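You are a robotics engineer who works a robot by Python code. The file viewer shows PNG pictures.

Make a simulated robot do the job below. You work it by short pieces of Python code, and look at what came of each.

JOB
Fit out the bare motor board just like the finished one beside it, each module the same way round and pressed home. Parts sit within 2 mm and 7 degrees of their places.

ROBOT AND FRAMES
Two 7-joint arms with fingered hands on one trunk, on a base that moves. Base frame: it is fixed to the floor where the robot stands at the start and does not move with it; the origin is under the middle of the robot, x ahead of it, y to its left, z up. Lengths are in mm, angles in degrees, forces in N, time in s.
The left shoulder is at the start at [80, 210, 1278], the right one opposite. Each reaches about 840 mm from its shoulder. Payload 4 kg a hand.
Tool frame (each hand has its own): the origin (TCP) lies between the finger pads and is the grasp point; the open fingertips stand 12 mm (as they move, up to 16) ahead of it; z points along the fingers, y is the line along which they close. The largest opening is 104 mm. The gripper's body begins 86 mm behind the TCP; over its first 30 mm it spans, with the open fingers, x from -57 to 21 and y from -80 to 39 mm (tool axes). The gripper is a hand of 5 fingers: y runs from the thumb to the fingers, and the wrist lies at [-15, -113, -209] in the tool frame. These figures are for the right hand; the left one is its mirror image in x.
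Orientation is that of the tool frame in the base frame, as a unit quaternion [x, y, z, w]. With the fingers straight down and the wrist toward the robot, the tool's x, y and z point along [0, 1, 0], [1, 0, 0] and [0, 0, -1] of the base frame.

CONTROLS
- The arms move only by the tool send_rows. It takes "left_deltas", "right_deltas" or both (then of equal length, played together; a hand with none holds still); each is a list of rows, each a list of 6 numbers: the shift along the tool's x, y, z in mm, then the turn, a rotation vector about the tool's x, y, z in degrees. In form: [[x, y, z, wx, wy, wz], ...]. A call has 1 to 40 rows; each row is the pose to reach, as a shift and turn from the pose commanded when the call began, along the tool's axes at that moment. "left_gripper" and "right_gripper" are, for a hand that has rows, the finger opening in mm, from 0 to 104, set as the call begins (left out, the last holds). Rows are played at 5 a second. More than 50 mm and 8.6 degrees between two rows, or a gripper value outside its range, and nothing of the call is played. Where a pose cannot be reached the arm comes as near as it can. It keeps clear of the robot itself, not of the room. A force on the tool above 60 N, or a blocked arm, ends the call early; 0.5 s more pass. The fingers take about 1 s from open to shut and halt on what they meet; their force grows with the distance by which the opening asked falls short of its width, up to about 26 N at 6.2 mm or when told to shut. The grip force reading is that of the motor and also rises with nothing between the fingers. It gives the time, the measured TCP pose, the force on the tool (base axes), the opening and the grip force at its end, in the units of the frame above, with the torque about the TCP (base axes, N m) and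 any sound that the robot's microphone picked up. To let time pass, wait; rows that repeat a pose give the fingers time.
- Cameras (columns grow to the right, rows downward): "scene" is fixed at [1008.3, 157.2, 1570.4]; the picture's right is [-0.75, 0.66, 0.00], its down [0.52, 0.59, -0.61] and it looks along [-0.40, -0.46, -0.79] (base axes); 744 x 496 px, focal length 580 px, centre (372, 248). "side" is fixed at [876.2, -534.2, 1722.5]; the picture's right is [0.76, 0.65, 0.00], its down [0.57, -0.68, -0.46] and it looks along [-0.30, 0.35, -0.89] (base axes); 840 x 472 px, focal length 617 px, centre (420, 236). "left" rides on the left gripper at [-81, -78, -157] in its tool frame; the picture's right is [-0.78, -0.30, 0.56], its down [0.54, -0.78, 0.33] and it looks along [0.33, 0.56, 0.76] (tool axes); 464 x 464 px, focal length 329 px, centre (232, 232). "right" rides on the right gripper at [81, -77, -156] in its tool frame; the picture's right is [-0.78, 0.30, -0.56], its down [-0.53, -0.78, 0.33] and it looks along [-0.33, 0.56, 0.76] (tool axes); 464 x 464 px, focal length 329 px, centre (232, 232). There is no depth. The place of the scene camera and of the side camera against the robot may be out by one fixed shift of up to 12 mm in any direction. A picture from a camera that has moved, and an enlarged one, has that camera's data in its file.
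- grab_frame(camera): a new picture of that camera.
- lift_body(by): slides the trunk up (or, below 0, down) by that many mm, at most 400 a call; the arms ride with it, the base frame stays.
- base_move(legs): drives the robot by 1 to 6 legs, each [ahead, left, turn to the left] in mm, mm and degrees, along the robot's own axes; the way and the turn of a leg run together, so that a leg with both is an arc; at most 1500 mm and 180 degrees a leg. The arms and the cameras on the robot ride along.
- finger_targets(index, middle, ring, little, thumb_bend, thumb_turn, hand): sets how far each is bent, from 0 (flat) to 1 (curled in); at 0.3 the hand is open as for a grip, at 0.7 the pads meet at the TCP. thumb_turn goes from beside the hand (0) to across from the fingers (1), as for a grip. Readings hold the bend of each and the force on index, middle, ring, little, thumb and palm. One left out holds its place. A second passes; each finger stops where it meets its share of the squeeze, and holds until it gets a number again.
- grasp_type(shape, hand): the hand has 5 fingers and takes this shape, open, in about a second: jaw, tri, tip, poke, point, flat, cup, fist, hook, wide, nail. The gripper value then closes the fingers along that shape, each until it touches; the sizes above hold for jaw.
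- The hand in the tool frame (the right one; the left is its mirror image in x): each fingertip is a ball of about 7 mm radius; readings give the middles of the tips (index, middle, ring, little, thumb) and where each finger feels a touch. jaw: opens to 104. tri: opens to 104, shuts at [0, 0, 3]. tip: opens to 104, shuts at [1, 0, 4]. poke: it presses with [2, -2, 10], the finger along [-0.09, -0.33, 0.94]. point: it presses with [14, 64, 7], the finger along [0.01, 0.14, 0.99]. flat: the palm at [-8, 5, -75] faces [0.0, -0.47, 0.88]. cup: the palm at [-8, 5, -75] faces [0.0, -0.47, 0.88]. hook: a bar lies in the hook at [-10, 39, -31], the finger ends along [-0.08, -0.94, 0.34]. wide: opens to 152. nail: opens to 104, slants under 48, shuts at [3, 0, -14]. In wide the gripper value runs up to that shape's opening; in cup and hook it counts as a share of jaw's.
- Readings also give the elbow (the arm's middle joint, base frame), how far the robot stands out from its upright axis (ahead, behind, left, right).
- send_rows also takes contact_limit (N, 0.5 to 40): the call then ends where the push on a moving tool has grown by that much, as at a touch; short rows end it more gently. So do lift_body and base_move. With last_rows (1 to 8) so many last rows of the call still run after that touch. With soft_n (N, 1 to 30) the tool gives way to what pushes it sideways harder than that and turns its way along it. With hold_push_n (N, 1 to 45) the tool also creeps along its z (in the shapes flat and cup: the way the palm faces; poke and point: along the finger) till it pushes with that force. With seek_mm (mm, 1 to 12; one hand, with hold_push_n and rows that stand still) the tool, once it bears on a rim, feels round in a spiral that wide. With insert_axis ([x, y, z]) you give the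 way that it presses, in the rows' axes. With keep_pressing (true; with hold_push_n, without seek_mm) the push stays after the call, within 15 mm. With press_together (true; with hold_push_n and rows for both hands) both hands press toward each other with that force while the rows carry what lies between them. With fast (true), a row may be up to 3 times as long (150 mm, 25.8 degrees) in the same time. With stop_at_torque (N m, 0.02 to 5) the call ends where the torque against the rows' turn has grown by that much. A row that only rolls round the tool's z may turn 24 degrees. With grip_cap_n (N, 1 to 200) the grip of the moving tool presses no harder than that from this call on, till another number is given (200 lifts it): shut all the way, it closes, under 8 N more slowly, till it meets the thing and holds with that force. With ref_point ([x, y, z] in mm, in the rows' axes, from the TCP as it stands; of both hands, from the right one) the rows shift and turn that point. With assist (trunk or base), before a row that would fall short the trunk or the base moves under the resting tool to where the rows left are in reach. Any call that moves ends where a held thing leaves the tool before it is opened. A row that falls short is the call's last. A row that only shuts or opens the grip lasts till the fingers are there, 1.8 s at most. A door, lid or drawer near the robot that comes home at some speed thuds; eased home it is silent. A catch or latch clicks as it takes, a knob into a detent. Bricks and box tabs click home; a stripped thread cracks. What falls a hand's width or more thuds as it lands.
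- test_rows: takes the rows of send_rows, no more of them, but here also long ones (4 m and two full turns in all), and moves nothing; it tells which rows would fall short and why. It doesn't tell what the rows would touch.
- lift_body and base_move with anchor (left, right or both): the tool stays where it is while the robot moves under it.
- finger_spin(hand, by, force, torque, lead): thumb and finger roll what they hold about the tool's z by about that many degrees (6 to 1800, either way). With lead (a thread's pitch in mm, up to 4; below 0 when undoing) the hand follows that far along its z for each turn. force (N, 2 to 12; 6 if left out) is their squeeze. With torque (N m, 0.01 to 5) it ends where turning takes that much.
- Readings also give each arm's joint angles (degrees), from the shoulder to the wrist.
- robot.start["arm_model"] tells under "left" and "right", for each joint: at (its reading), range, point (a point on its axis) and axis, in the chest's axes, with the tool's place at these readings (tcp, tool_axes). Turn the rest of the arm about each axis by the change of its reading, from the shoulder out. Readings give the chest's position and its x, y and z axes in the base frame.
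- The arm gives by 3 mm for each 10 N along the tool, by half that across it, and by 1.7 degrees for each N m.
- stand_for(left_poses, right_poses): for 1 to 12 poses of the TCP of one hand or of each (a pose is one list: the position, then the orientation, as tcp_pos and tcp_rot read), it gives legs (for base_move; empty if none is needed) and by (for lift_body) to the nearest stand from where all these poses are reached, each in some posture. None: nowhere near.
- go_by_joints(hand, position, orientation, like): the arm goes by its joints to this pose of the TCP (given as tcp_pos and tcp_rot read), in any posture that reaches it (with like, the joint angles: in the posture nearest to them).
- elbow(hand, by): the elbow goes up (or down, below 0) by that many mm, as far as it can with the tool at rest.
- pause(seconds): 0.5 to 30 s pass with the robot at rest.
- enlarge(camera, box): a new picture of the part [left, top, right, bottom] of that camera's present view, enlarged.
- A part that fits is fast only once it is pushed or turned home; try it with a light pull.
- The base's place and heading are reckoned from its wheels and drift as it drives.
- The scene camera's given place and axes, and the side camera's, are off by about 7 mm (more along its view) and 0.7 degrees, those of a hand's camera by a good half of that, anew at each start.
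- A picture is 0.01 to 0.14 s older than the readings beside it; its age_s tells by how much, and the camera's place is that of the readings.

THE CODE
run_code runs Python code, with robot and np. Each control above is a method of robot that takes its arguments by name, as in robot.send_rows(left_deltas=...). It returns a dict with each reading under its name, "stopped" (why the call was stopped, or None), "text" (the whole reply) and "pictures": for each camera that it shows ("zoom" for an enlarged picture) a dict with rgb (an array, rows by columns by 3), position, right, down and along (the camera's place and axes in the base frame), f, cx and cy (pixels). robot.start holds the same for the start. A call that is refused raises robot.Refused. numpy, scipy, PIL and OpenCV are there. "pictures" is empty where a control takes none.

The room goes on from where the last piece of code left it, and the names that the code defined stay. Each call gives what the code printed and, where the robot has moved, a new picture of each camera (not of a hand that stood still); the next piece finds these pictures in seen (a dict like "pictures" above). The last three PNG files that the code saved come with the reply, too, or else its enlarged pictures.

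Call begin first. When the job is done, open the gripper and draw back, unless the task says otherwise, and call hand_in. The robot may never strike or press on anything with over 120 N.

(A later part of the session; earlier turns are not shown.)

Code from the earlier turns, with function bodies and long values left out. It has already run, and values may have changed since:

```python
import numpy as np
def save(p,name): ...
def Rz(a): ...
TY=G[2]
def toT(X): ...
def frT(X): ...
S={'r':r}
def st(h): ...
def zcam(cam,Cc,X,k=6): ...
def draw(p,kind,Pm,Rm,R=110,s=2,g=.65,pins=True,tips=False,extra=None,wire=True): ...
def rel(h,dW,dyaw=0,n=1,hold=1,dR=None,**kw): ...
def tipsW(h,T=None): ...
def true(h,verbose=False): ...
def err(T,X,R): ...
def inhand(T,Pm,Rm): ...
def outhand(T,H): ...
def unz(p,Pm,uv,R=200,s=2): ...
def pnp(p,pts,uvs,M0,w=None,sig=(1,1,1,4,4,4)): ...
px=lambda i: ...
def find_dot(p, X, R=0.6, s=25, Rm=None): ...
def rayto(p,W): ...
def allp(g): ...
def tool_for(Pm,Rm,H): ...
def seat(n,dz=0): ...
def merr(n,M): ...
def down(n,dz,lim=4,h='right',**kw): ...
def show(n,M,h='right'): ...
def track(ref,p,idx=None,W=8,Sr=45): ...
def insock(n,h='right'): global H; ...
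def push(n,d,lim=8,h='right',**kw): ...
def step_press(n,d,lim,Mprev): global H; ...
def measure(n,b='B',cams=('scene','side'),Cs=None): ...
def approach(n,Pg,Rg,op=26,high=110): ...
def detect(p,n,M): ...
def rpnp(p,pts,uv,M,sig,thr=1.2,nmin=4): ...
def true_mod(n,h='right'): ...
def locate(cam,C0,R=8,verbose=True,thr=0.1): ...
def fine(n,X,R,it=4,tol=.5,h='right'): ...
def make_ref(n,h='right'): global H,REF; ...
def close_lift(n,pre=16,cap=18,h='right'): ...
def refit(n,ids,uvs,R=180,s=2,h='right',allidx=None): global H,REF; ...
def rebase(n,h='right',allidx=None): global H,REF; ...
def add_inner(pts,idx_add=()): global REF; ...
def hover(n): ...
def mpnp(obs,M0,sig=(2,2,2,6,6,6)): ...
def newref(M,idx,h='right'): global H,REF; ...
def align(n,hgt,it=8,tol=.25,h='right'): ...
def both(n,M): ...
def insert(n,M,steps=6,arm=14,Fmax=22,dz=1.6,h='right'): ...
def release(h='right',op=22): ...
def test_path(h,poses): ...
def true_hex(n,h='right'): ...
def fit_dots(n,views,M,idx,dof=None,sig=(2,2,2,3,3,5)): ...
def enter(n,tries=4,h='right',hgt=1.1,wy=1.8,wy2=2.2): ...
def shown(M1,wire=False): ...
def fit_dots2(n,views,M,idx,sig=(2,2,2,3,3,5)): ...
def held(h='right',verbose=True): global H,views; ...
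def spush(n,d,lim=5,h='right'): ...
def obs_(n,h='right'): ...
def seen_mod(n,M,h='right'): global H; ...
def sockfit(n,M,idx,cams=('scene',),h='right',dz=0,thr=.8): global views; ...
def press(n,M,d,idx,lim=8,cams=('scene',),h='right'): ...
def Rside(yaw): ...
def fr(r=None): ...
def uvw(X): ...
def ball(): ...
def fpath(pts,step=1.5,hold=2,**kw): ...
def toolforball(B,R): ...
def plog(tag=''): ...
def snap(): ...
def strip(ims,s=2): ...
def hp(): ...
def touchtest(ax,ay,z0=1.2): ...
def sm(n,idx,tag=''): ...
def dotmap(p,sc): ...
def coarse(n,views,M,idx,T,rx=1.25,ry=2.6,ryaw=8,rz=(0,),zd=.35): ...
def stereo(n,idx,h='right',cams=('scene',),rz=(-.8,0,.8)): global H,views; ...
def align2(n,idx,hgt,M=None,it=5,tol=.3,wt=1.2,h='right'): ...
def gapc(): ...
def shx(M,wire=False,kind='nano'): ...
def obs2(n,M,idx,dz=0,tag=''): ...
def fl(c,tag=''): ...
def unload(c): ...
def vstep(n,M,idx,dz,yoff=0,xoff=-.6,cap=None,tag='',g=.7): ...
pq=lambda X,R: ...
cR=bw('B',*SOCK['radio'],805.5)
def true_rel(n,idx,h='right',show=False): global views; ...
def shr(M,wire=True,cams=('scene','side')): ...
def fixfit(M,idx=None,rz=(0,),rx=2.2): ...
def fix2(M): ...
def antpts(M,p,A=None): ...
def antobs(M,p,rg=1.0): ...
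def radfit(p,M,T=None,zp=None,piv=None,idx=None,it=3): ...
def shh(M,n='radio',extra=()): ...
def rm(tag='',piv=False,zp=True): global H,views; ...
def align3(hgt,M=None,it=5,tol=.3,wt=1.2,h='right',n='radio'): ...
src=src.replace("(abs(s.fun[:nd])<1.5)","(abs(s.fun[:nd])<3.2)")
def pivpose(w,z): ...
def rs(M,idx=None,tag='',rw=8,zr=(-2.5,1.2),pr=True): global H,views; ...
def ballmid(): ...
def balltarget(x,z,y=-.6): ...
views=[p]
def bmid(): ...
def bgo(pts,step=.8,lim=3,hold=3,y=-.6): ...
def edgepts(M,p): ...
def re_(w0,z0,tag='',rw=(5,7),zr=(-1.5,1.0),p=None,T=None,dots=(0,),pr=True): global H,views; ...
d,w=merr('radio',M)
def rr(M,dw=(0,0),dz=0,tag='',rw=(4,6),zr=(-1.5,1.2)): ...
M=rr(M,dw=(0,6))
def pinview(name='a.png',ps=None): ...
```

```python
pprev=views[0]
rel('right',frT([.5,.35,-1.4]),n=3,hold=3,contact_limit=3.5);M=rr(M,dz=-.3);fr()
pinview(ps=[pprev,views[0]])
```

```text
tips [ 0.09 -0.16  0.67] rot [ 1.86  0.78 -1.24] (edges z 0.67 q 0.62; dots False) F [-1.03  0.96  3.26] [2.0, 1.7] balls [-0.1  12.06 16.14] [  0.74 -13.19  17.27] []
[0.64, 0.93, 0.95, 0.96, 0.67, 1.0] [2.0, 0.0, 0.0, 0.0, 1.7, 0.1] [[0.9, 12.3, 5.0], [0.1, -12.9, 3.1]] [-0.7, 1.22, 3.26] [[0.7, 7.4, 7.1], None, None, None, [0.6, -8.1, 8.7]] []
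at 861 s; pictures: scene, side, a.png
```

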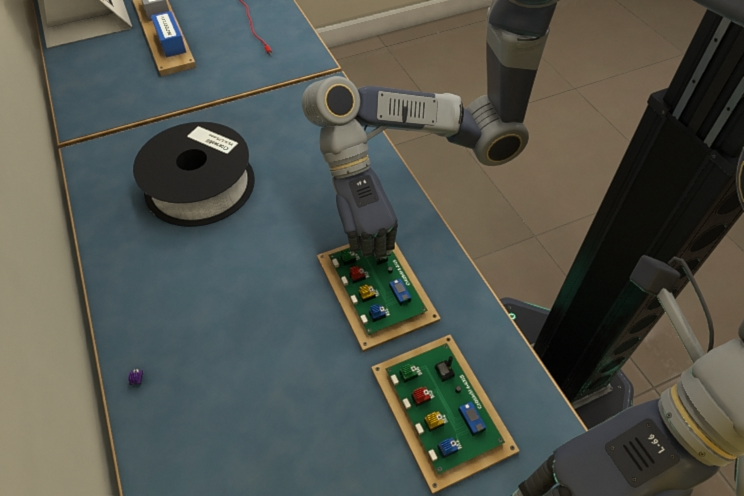

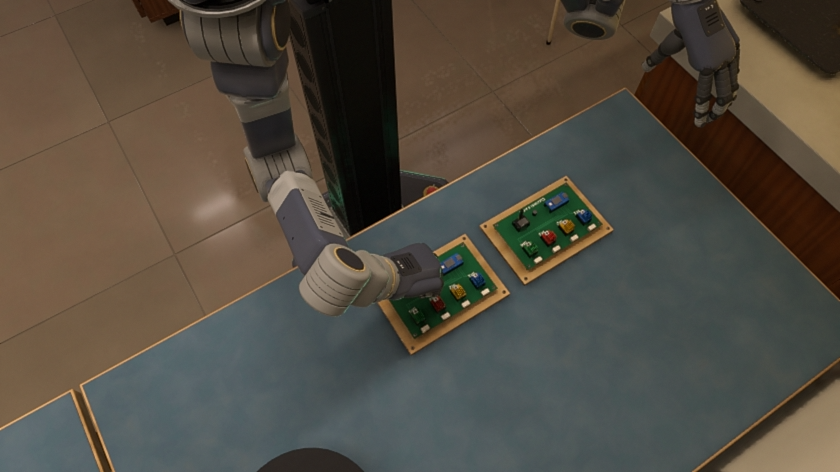

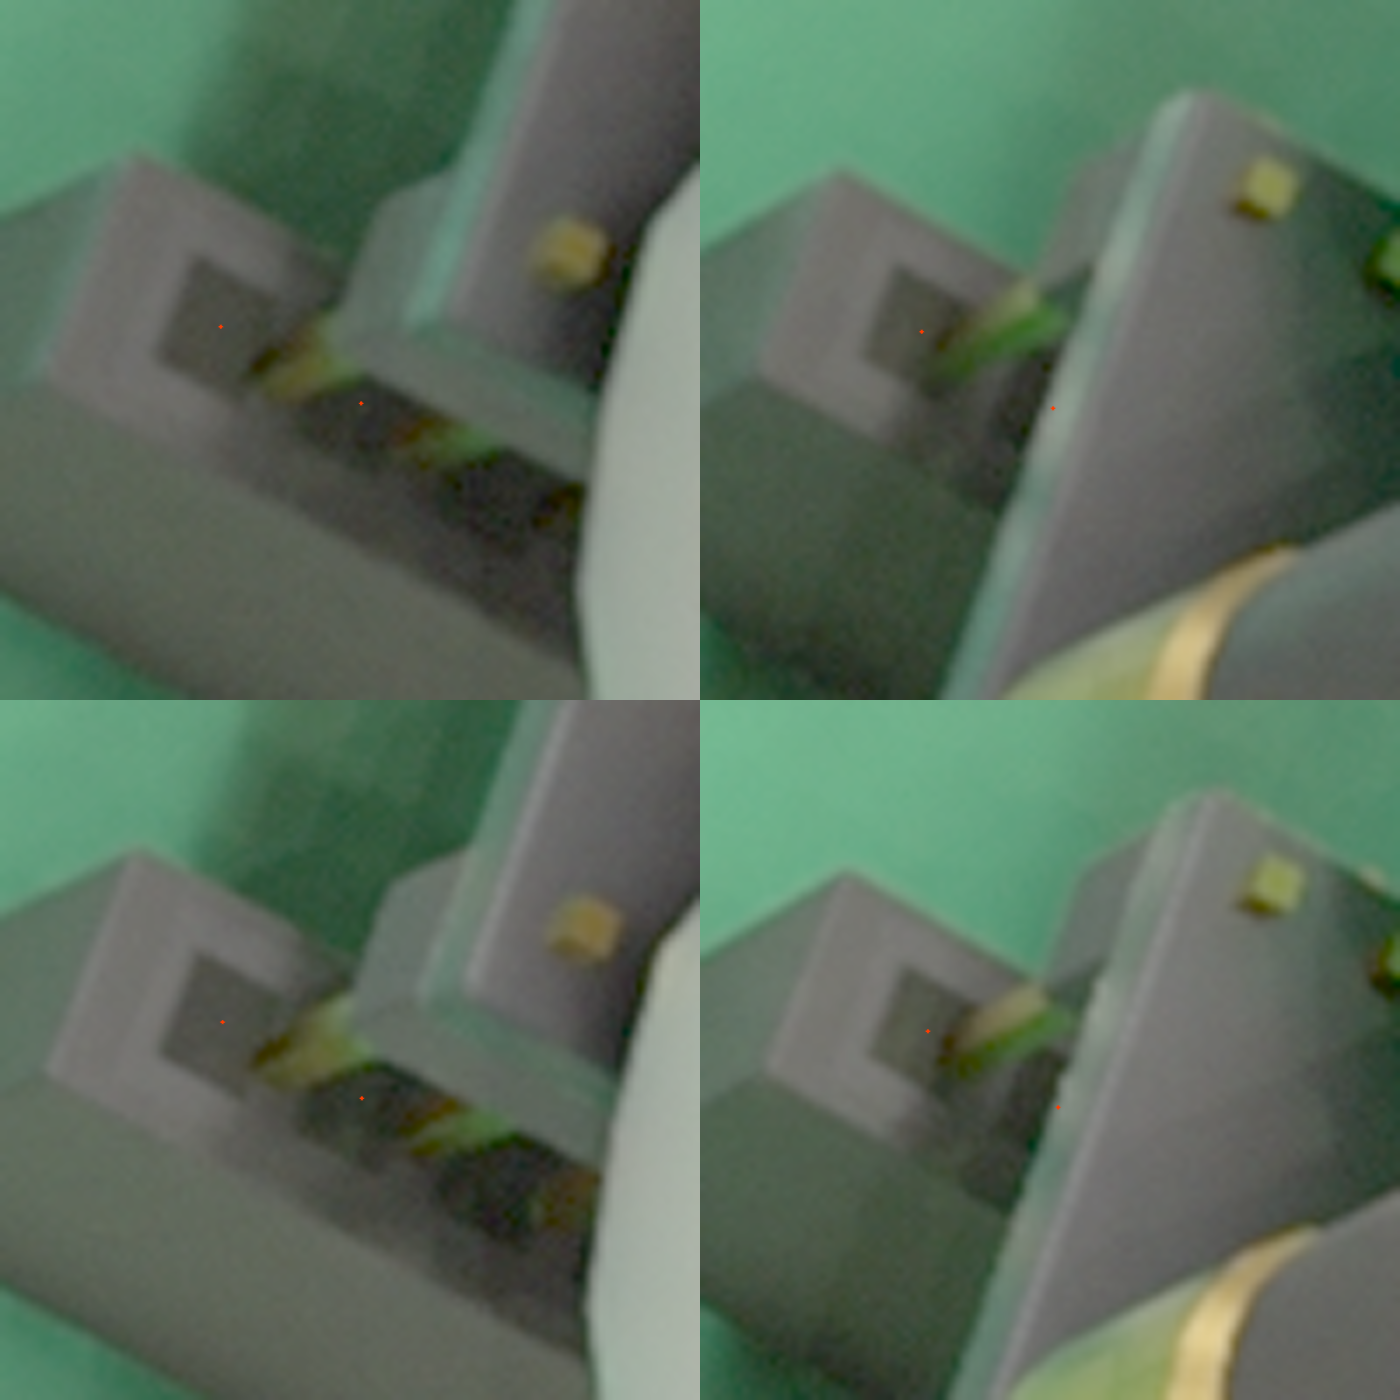

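```python
src2=src.replace("def radfit(p,M,T=None,zp=None,piv=None,idx=None,it=3):","def radfit(p,M,T=None,zp=None,piv=None,idx=None,it=3,tz=None):").replace("            return np.concatenate(o)","            if tz is not None: o.append([((P_+R_@np.array([0,0,-10.05]))[2]-805.5-tz[0])/tz[1]])\n            return np.concatenate(o)")
exec(src2)
def rfree(M,tag='',tz=(.1,.05),new=True):
    global views
    if new: T=true('right');views=[zcam('right',S['right_cam'],M[0])]
    p=views[0];best=(M,-1)
    for dx,dy in [(0,0),(-.6,0),(.6,0),(0,.5),(0,-.5)]:
        M2=radfit(p,(M[0]+frT([dx,dy,0]),M[1]),None,None,idx=[0,7],tz=tz);q=S['q'][0]*.5+S['q'][1]
        if q>best[1]: best=(M2,q)
        if q>1.15: break
    M=best[0];d,w=merr('radio',M);r=S['r']
    print(tag,'tips',d,'rot',w,'q %.2f'%best[1],'F',toT(r.get('right_mean force',r['right_force'])),r['right_finger forces'][0::4],'balls',*[toT(e-cR) for e in tipsW('right',S['right_true'])],'tcp',toT(S['right_true'][0]-cR));return M
M0=pivpose([1,0,1.5],.1);M=rfree((M0[0]+frT([.9,-.2,0]),M0[1]),new=False)
pprev=views[0]
for k in range(2):
    rel('right',frT([-.8,.25,.25]),n=2,hold=4,contact_limit=3);M=rfree(M,k)
pinview(ps=[pprev,views[0]])
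```

```text
tips [ 0.52 -0.48  0.1 ] rot [0.27 0.44 1.18] q 1.41 F [-1.03  0.96  3.26] [2.0, 1.7] balls [-0.1  12.06 16.14] [  0.74 -13.19  17.27] tcp [ 0.97 -0.38 20.74]
0 tips [ 0.52 -0.43  0.1 ] rot [0.28 0.38 1.57] q 1.39 F [-0.95  0.26  3.16] [1.8, 1.7] balls [-0.11 12.05 16.13] [  0.73 -13.19  17.27] tcp [ 0.96 -0.39 20.73]
1 tips [1.26 0.19 0.1 ] rot [ 0.45 -3.46  4.72] q 1.39 F [-0.12  0.48  1.87] [0.9, 1.0] balls [-1.16 12.18 16.61] [ -0.31 -13.07  17.75] tcp [-0.08 -0.26 21.21]
at 864 s; pictures: scene, side, a.png
```

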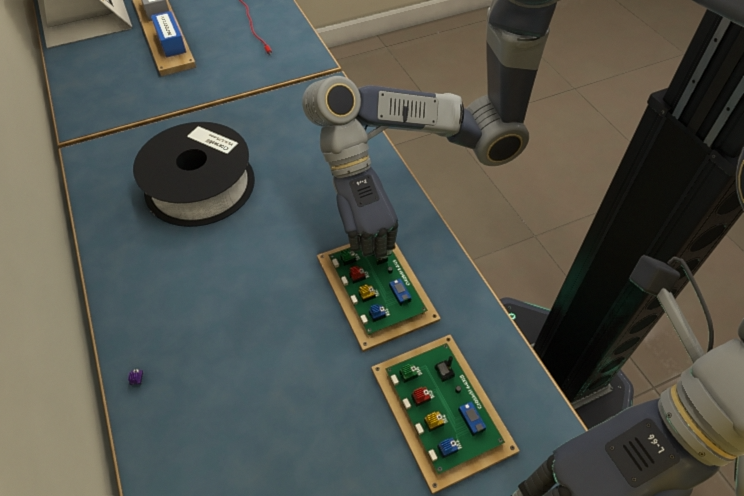

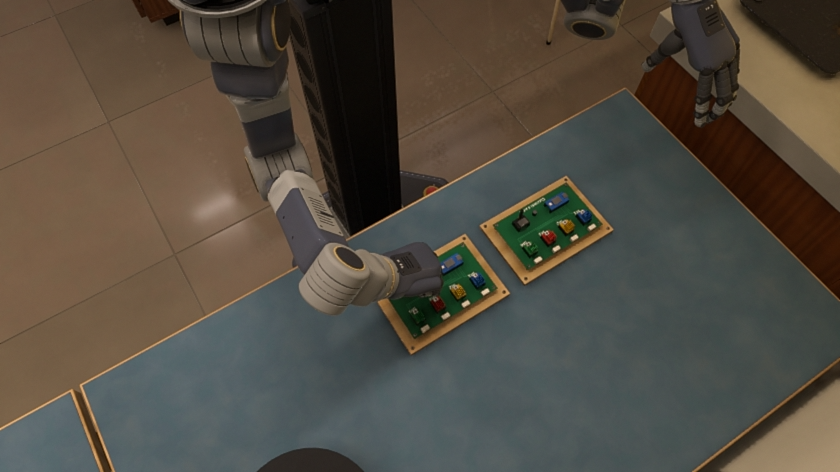

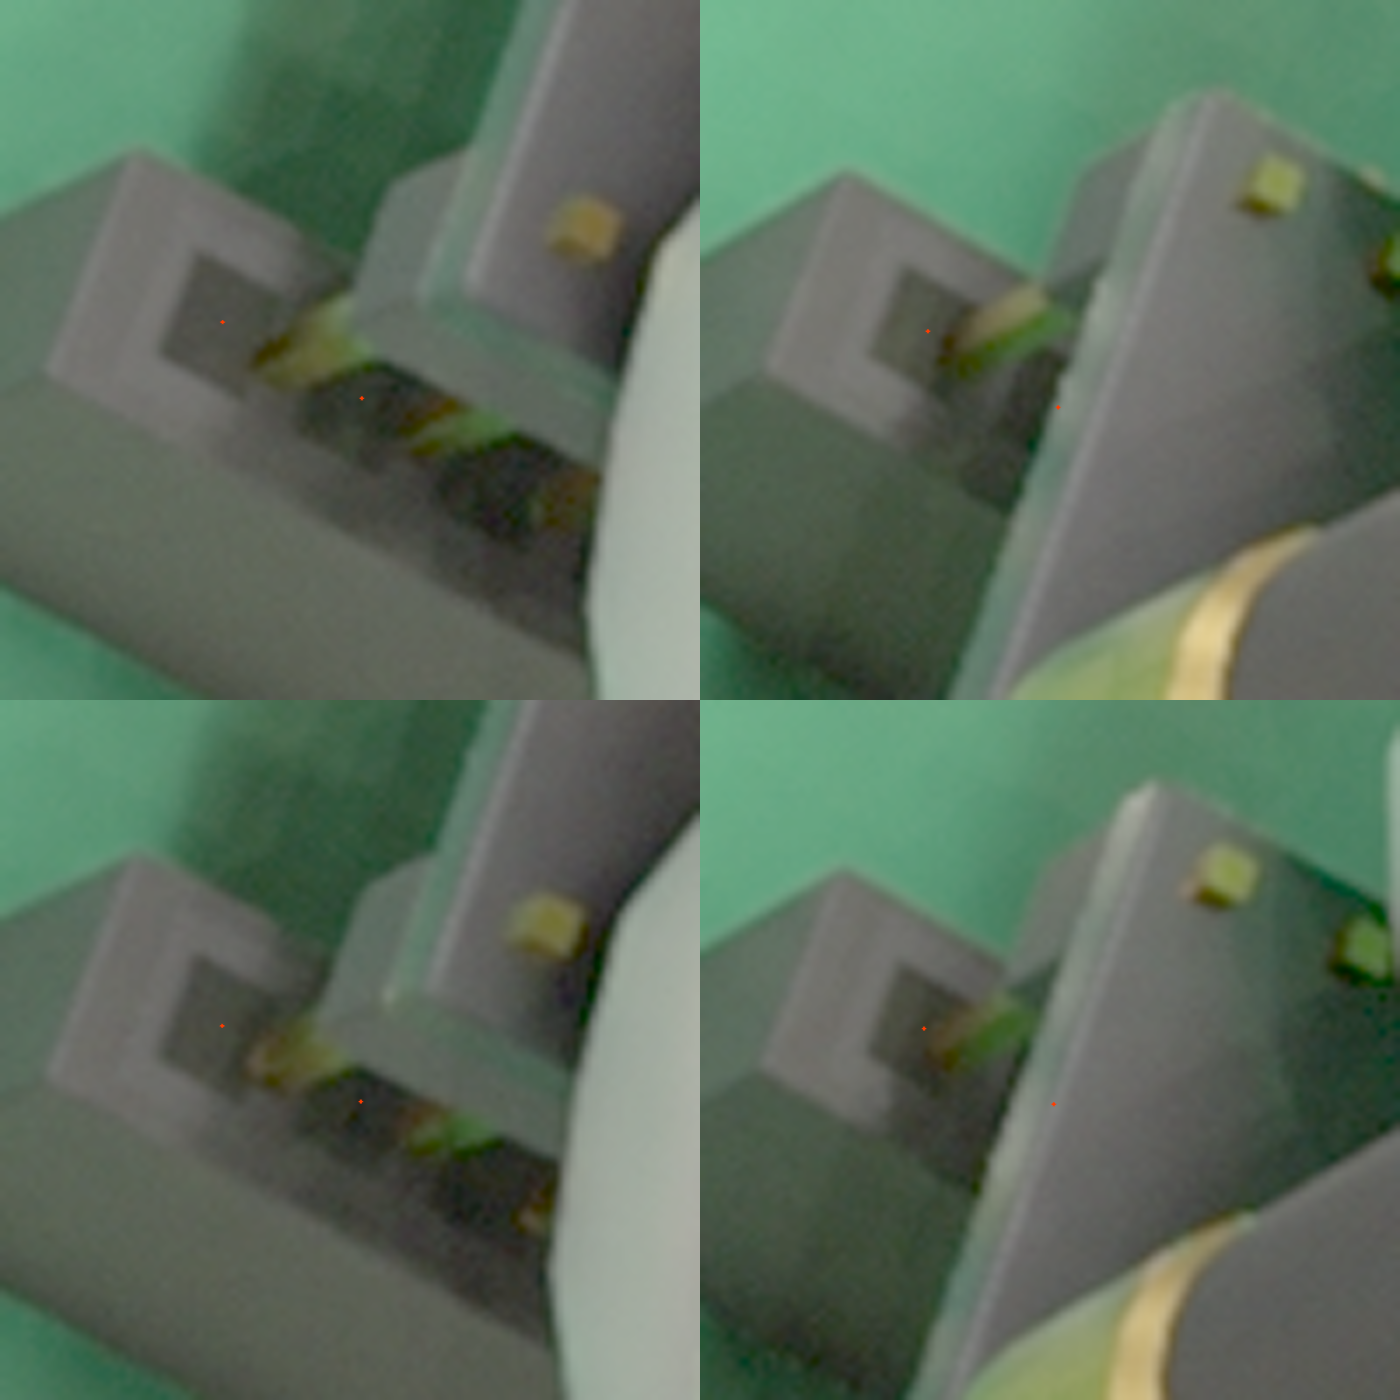

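```python
rel('right',frT([-.5,0,3.0]),n=7,hold=3);fr()
M=re_([0,-22,0],.5,rw=(3,16),zr=(-.6,.9))
rel('right',frT([0,0,2.5]),n=5,hold=4);fr()
M=re_([0,-33,0],.5,rw=(3,8),zr=(-.6,.9))
shh(M,extra=tipsW('right',S['right_true']))
```

```text
STOPPED: stopped in row 5 (right hand): the held thing left the tool; the commanded pose is now the measured one
[0.64, 0.93, 0.95, 0.96, 0.67, 1.0] [0.3, 0.0, 0.1, 0.0, 0.3, 0.0] [[0.9, 12.3, 5.0], [0.1, -12.9, 3.1]] [0.8, 0.4, 0.7] [[-0.4, 7.8, 8.9], None, None, None, [-0.9, -7.1, 8.2]] []
 tips [-0.07  0.    2.29] rot [ 2.55 -7.38  1.64] q 0.42 F [0.64 0.62 0.7 ] [0.3, 0.3] balls [-1.71 12.13 17.35] [ -0.87 -13.12  18.48] []
STOPPED: stopped in row 3 (right hand): the held thing left the tool; the commanded pose is now the measured one
[0.65, 0.93, 0.95, 0.96, 0.67, 1.0] [0.2, 0.0, 0.0, 0.0, 0.1, 0.0] [[0.8, 12.0, 3.5], [0.1, -12.9, 3.1]] [-0.4, -0.2, 0.3] None []
 tips [-0.1  -0.01  0.92] rot [  1.58 -24.08   2.63] q 0.61 F [-0.32 -0.31  0.3 ] [0.2, 0.1] balls [-2.26 11.5  19.81] [ -1.58 -13.4   19.46] []
at 866 s; pictures: scene, side, a.png
```

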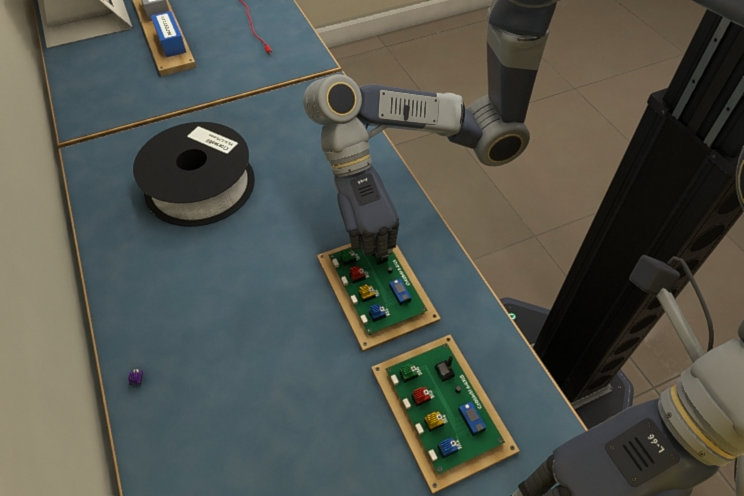

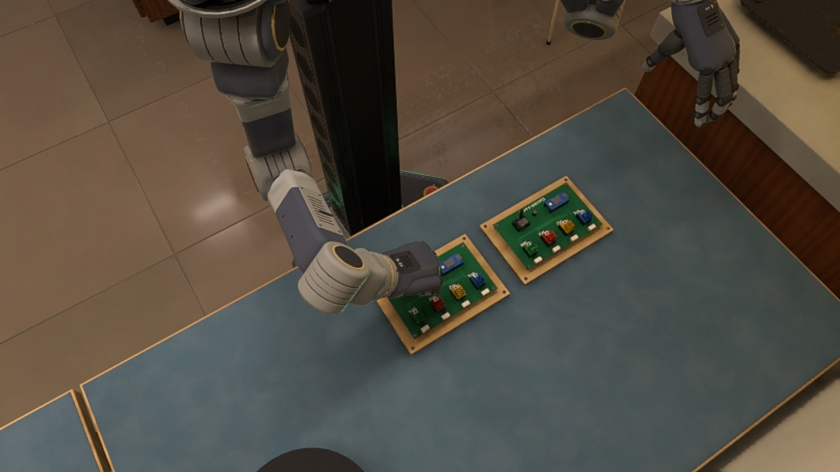

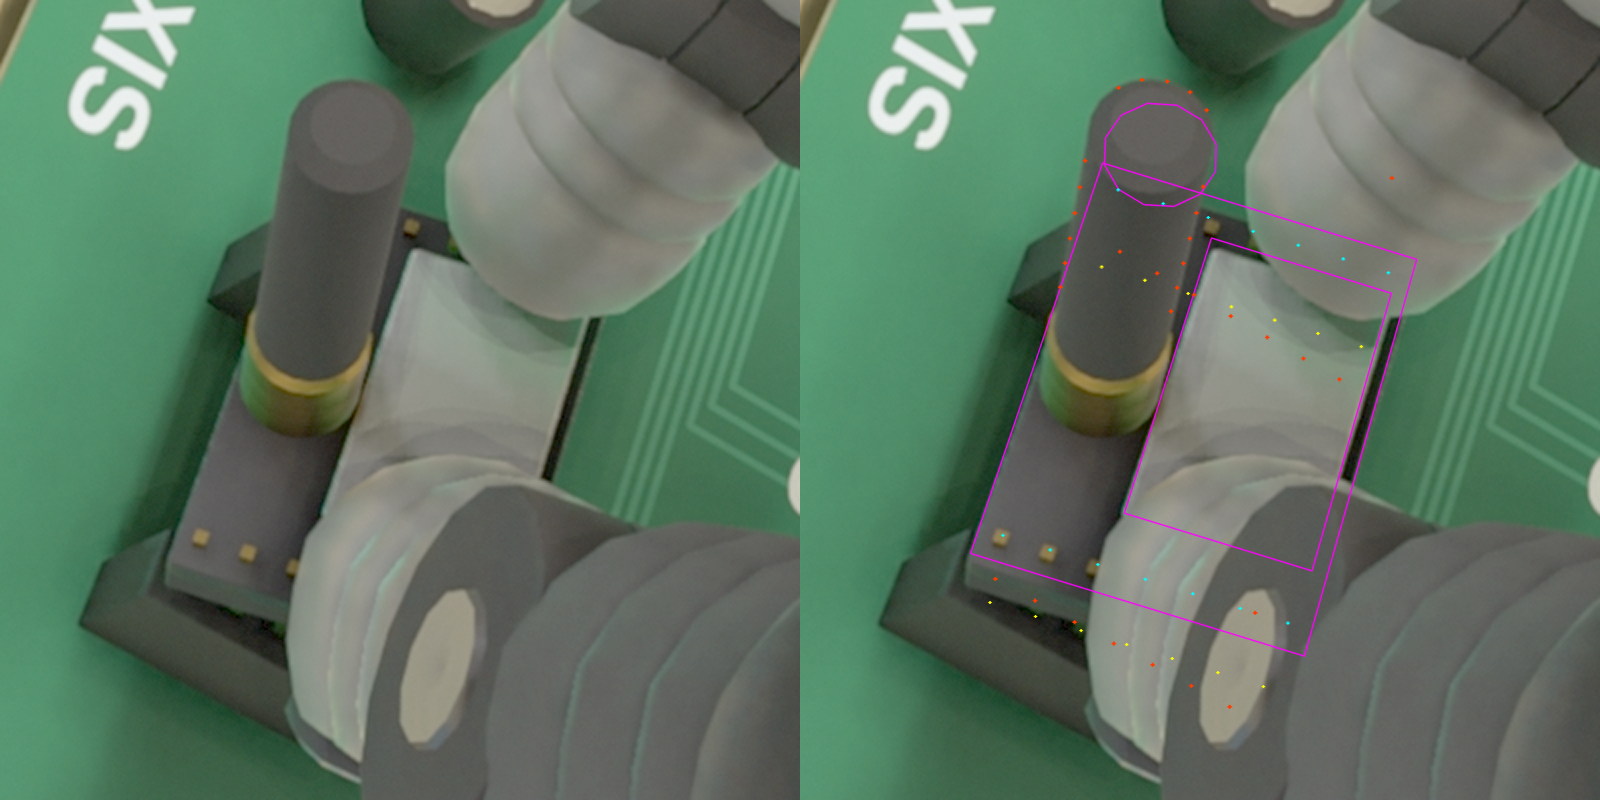

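```python
import inspect
M=rr(M,tag='now');shh(M);fr()
```

```text
now tips [-0.11 -0.01  0.88] rot [  1.58 -24.03   2.49] (edges z 0.88 q 0.58; dots False) F [-0.32 -0.31  0.3 ] [0.2, 0.1] balls [-2.26 11.5  19.81] [ -1.58 -13.4   19.46] []
[0.65, 0.93, 0.95, 0.96, 0.67, 1.0] [0.2, 0.0, 0.0, 0.0, 0.1, 0.0] [[0.8, 12.0, 3.5], [0.1, -12.9, 3.1]] [-0.4, -0.2, 0.3] None []
at 866 s; pictures: a.png
```

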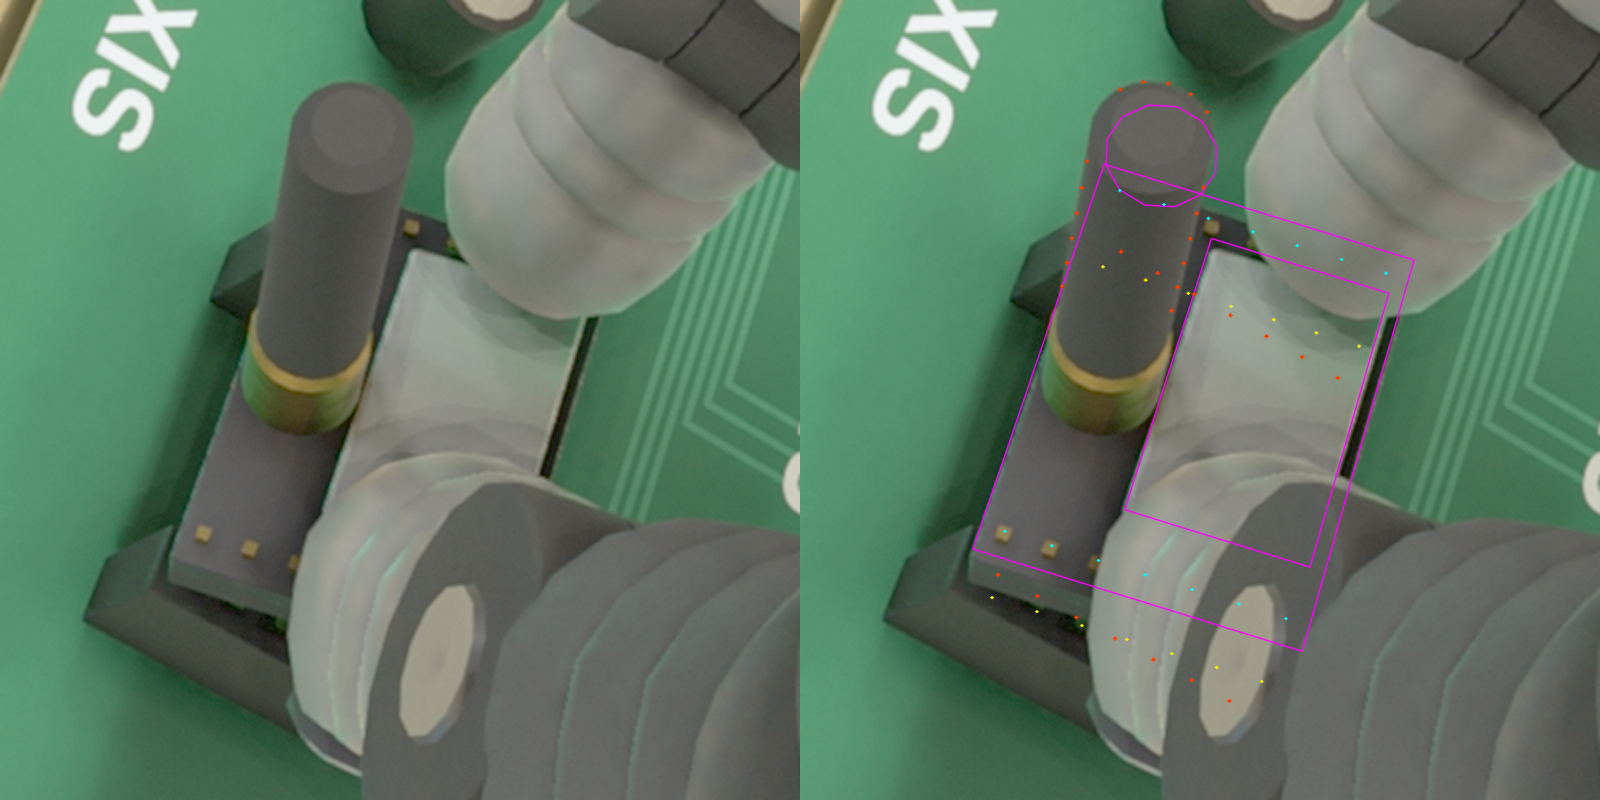

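```python
print(bmid())
bgo([(-1.6,19.3),(0,19.6)],y=-.7,lim=3);M=rr(M,dw=(0,5),rw=(3,7),tag='a');shh(M)
```

```text
[-1.92 -0.95 19.63]
a tips [ 0.21 -0.42  0.72] rot [  1.16 -17.29   1.56] (edges z 0.82 q 0.65; dots True) F [-0.05 -0.2  -0.09] [0.0, 0.3] balls [-0.71 12.2  19.99] [ -0.03 -12.7   19.64] []
at 868 s; pictures: scene, side, a.png
```

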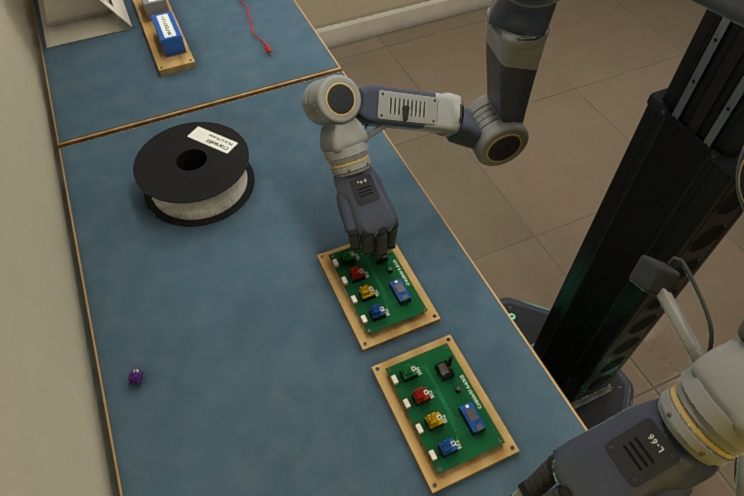

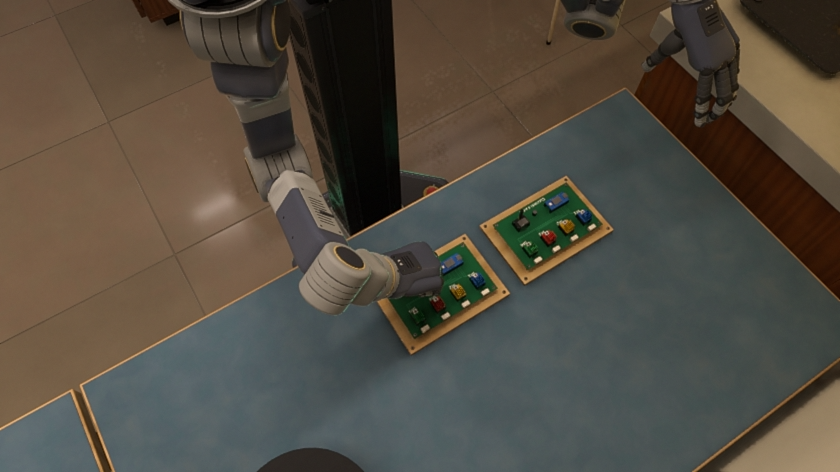

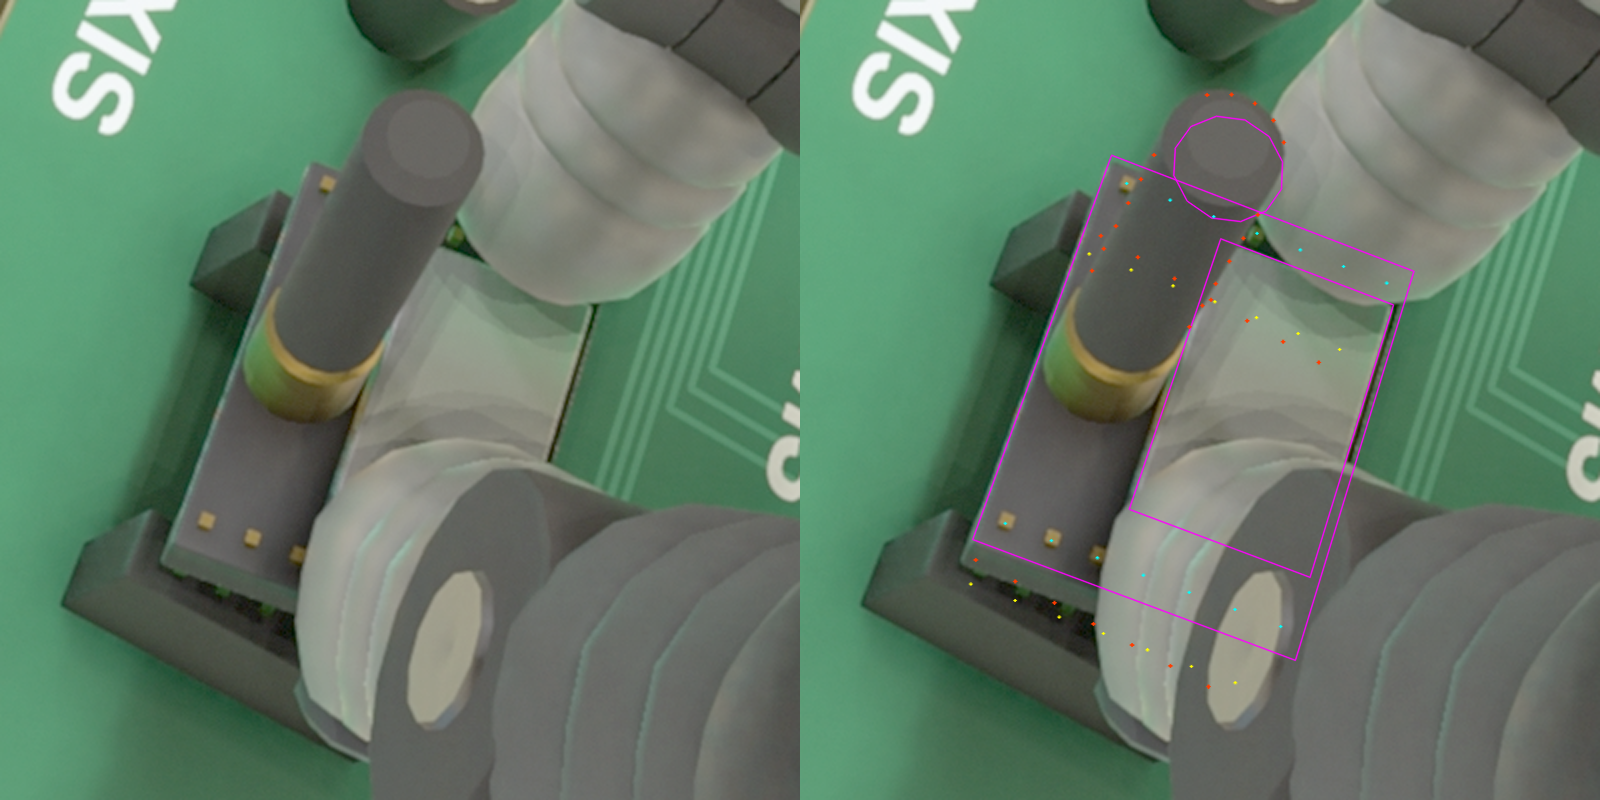

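```python
bgo([(0,19.3),(1.8,19.2)],y=-.7,lim=3);M=rr(M,dw=(0,7),rw=(3,7),tag='b');shh(M)
```

```text
b tips [ 0.39 -0.44 -0.07] rot [ 0.2  -4.38  1.18] (edges z 0.76 q 0.62; dots True) F [-0.19  0.33  0.67] [0.6, 0.1] balls [ 2.13 11.46 19.29] [  2.82 -13.45  18.94] []
at 869 s; pictures: scene, side, a.png
```

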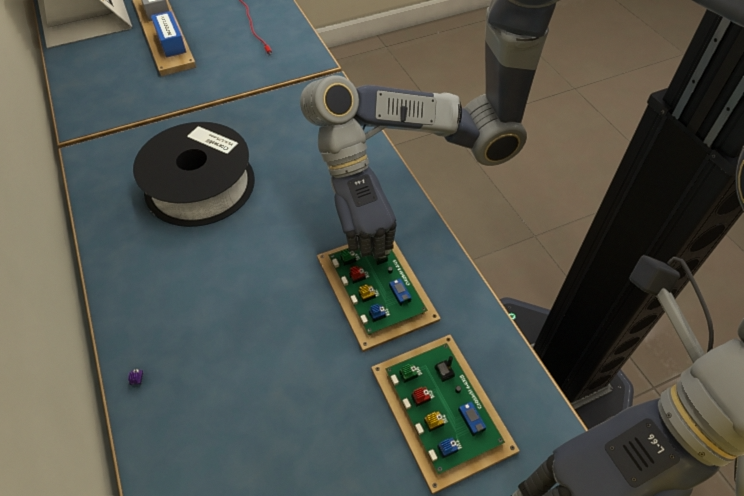

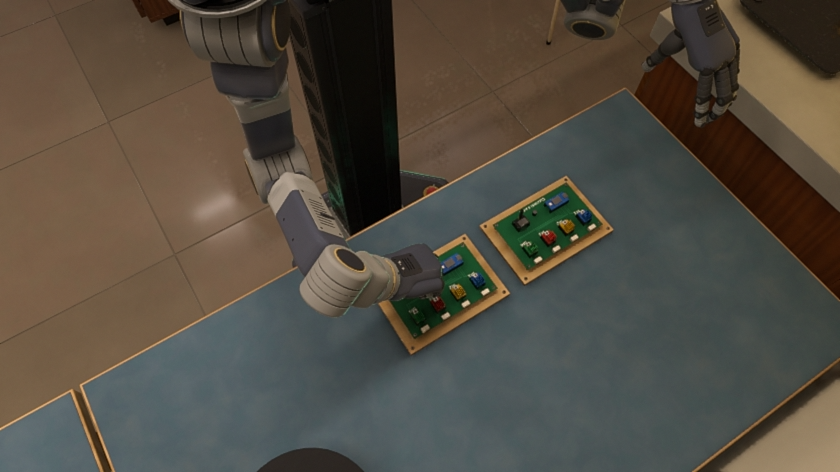

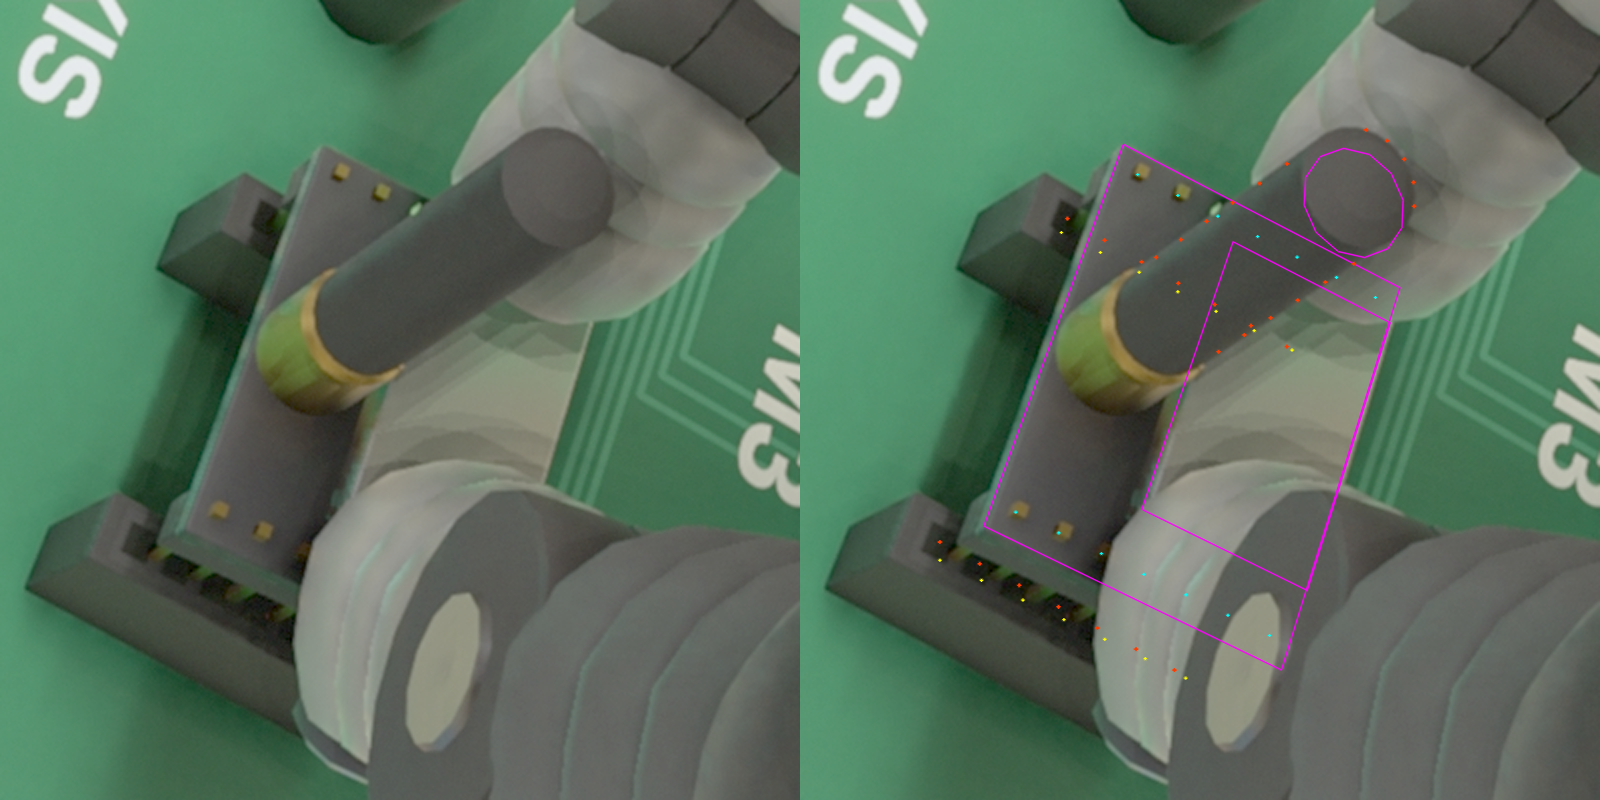

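```python
pinview('b.png');M2=rfree(M,'free',new=False)
```

```text
free tips [ 0.36 -0.59  0.09] rot [ 0.06 -4.45  1.12] q 1.27 F [-0.19  0.33  0.67] [0.6, 0.1] balls [ 2.13 11.46 19.29] [  2.82 -13.45  18.94] tcp [ 3.05 -0.64 22.41]
at 869 s; pictures: b.png
```

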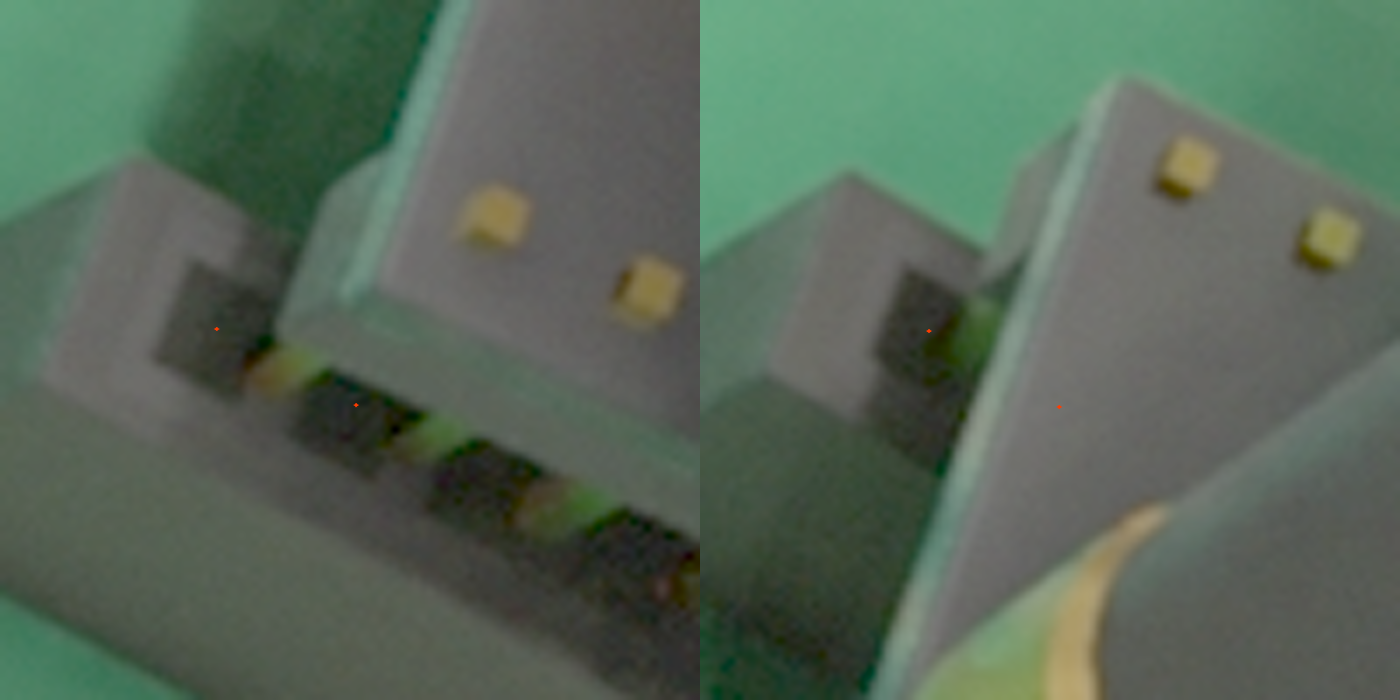

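```python
p_prev=views[0]
bgo([(2.9,18.6),(2.9,17.8)],y=-.8,lim=3.5,step=.5);M=rr(M,dw=(0,2),rw=(3,6),tag='c');shh(M);pinview('b.png')
```

```text
c tips [ 0.4  -0.43 -0.08] rot [ 0.05 -3.76  1.3 ] (edges z 0.74 q 0.57; dots True) F [-0.1   0.22  0.67] [0.6, 0.2] balls [ 2.16 11.71 19.04] [  2.84 -13.19  18.69] []
at 871 s; pictures: scene, side, a.png, b.png
```

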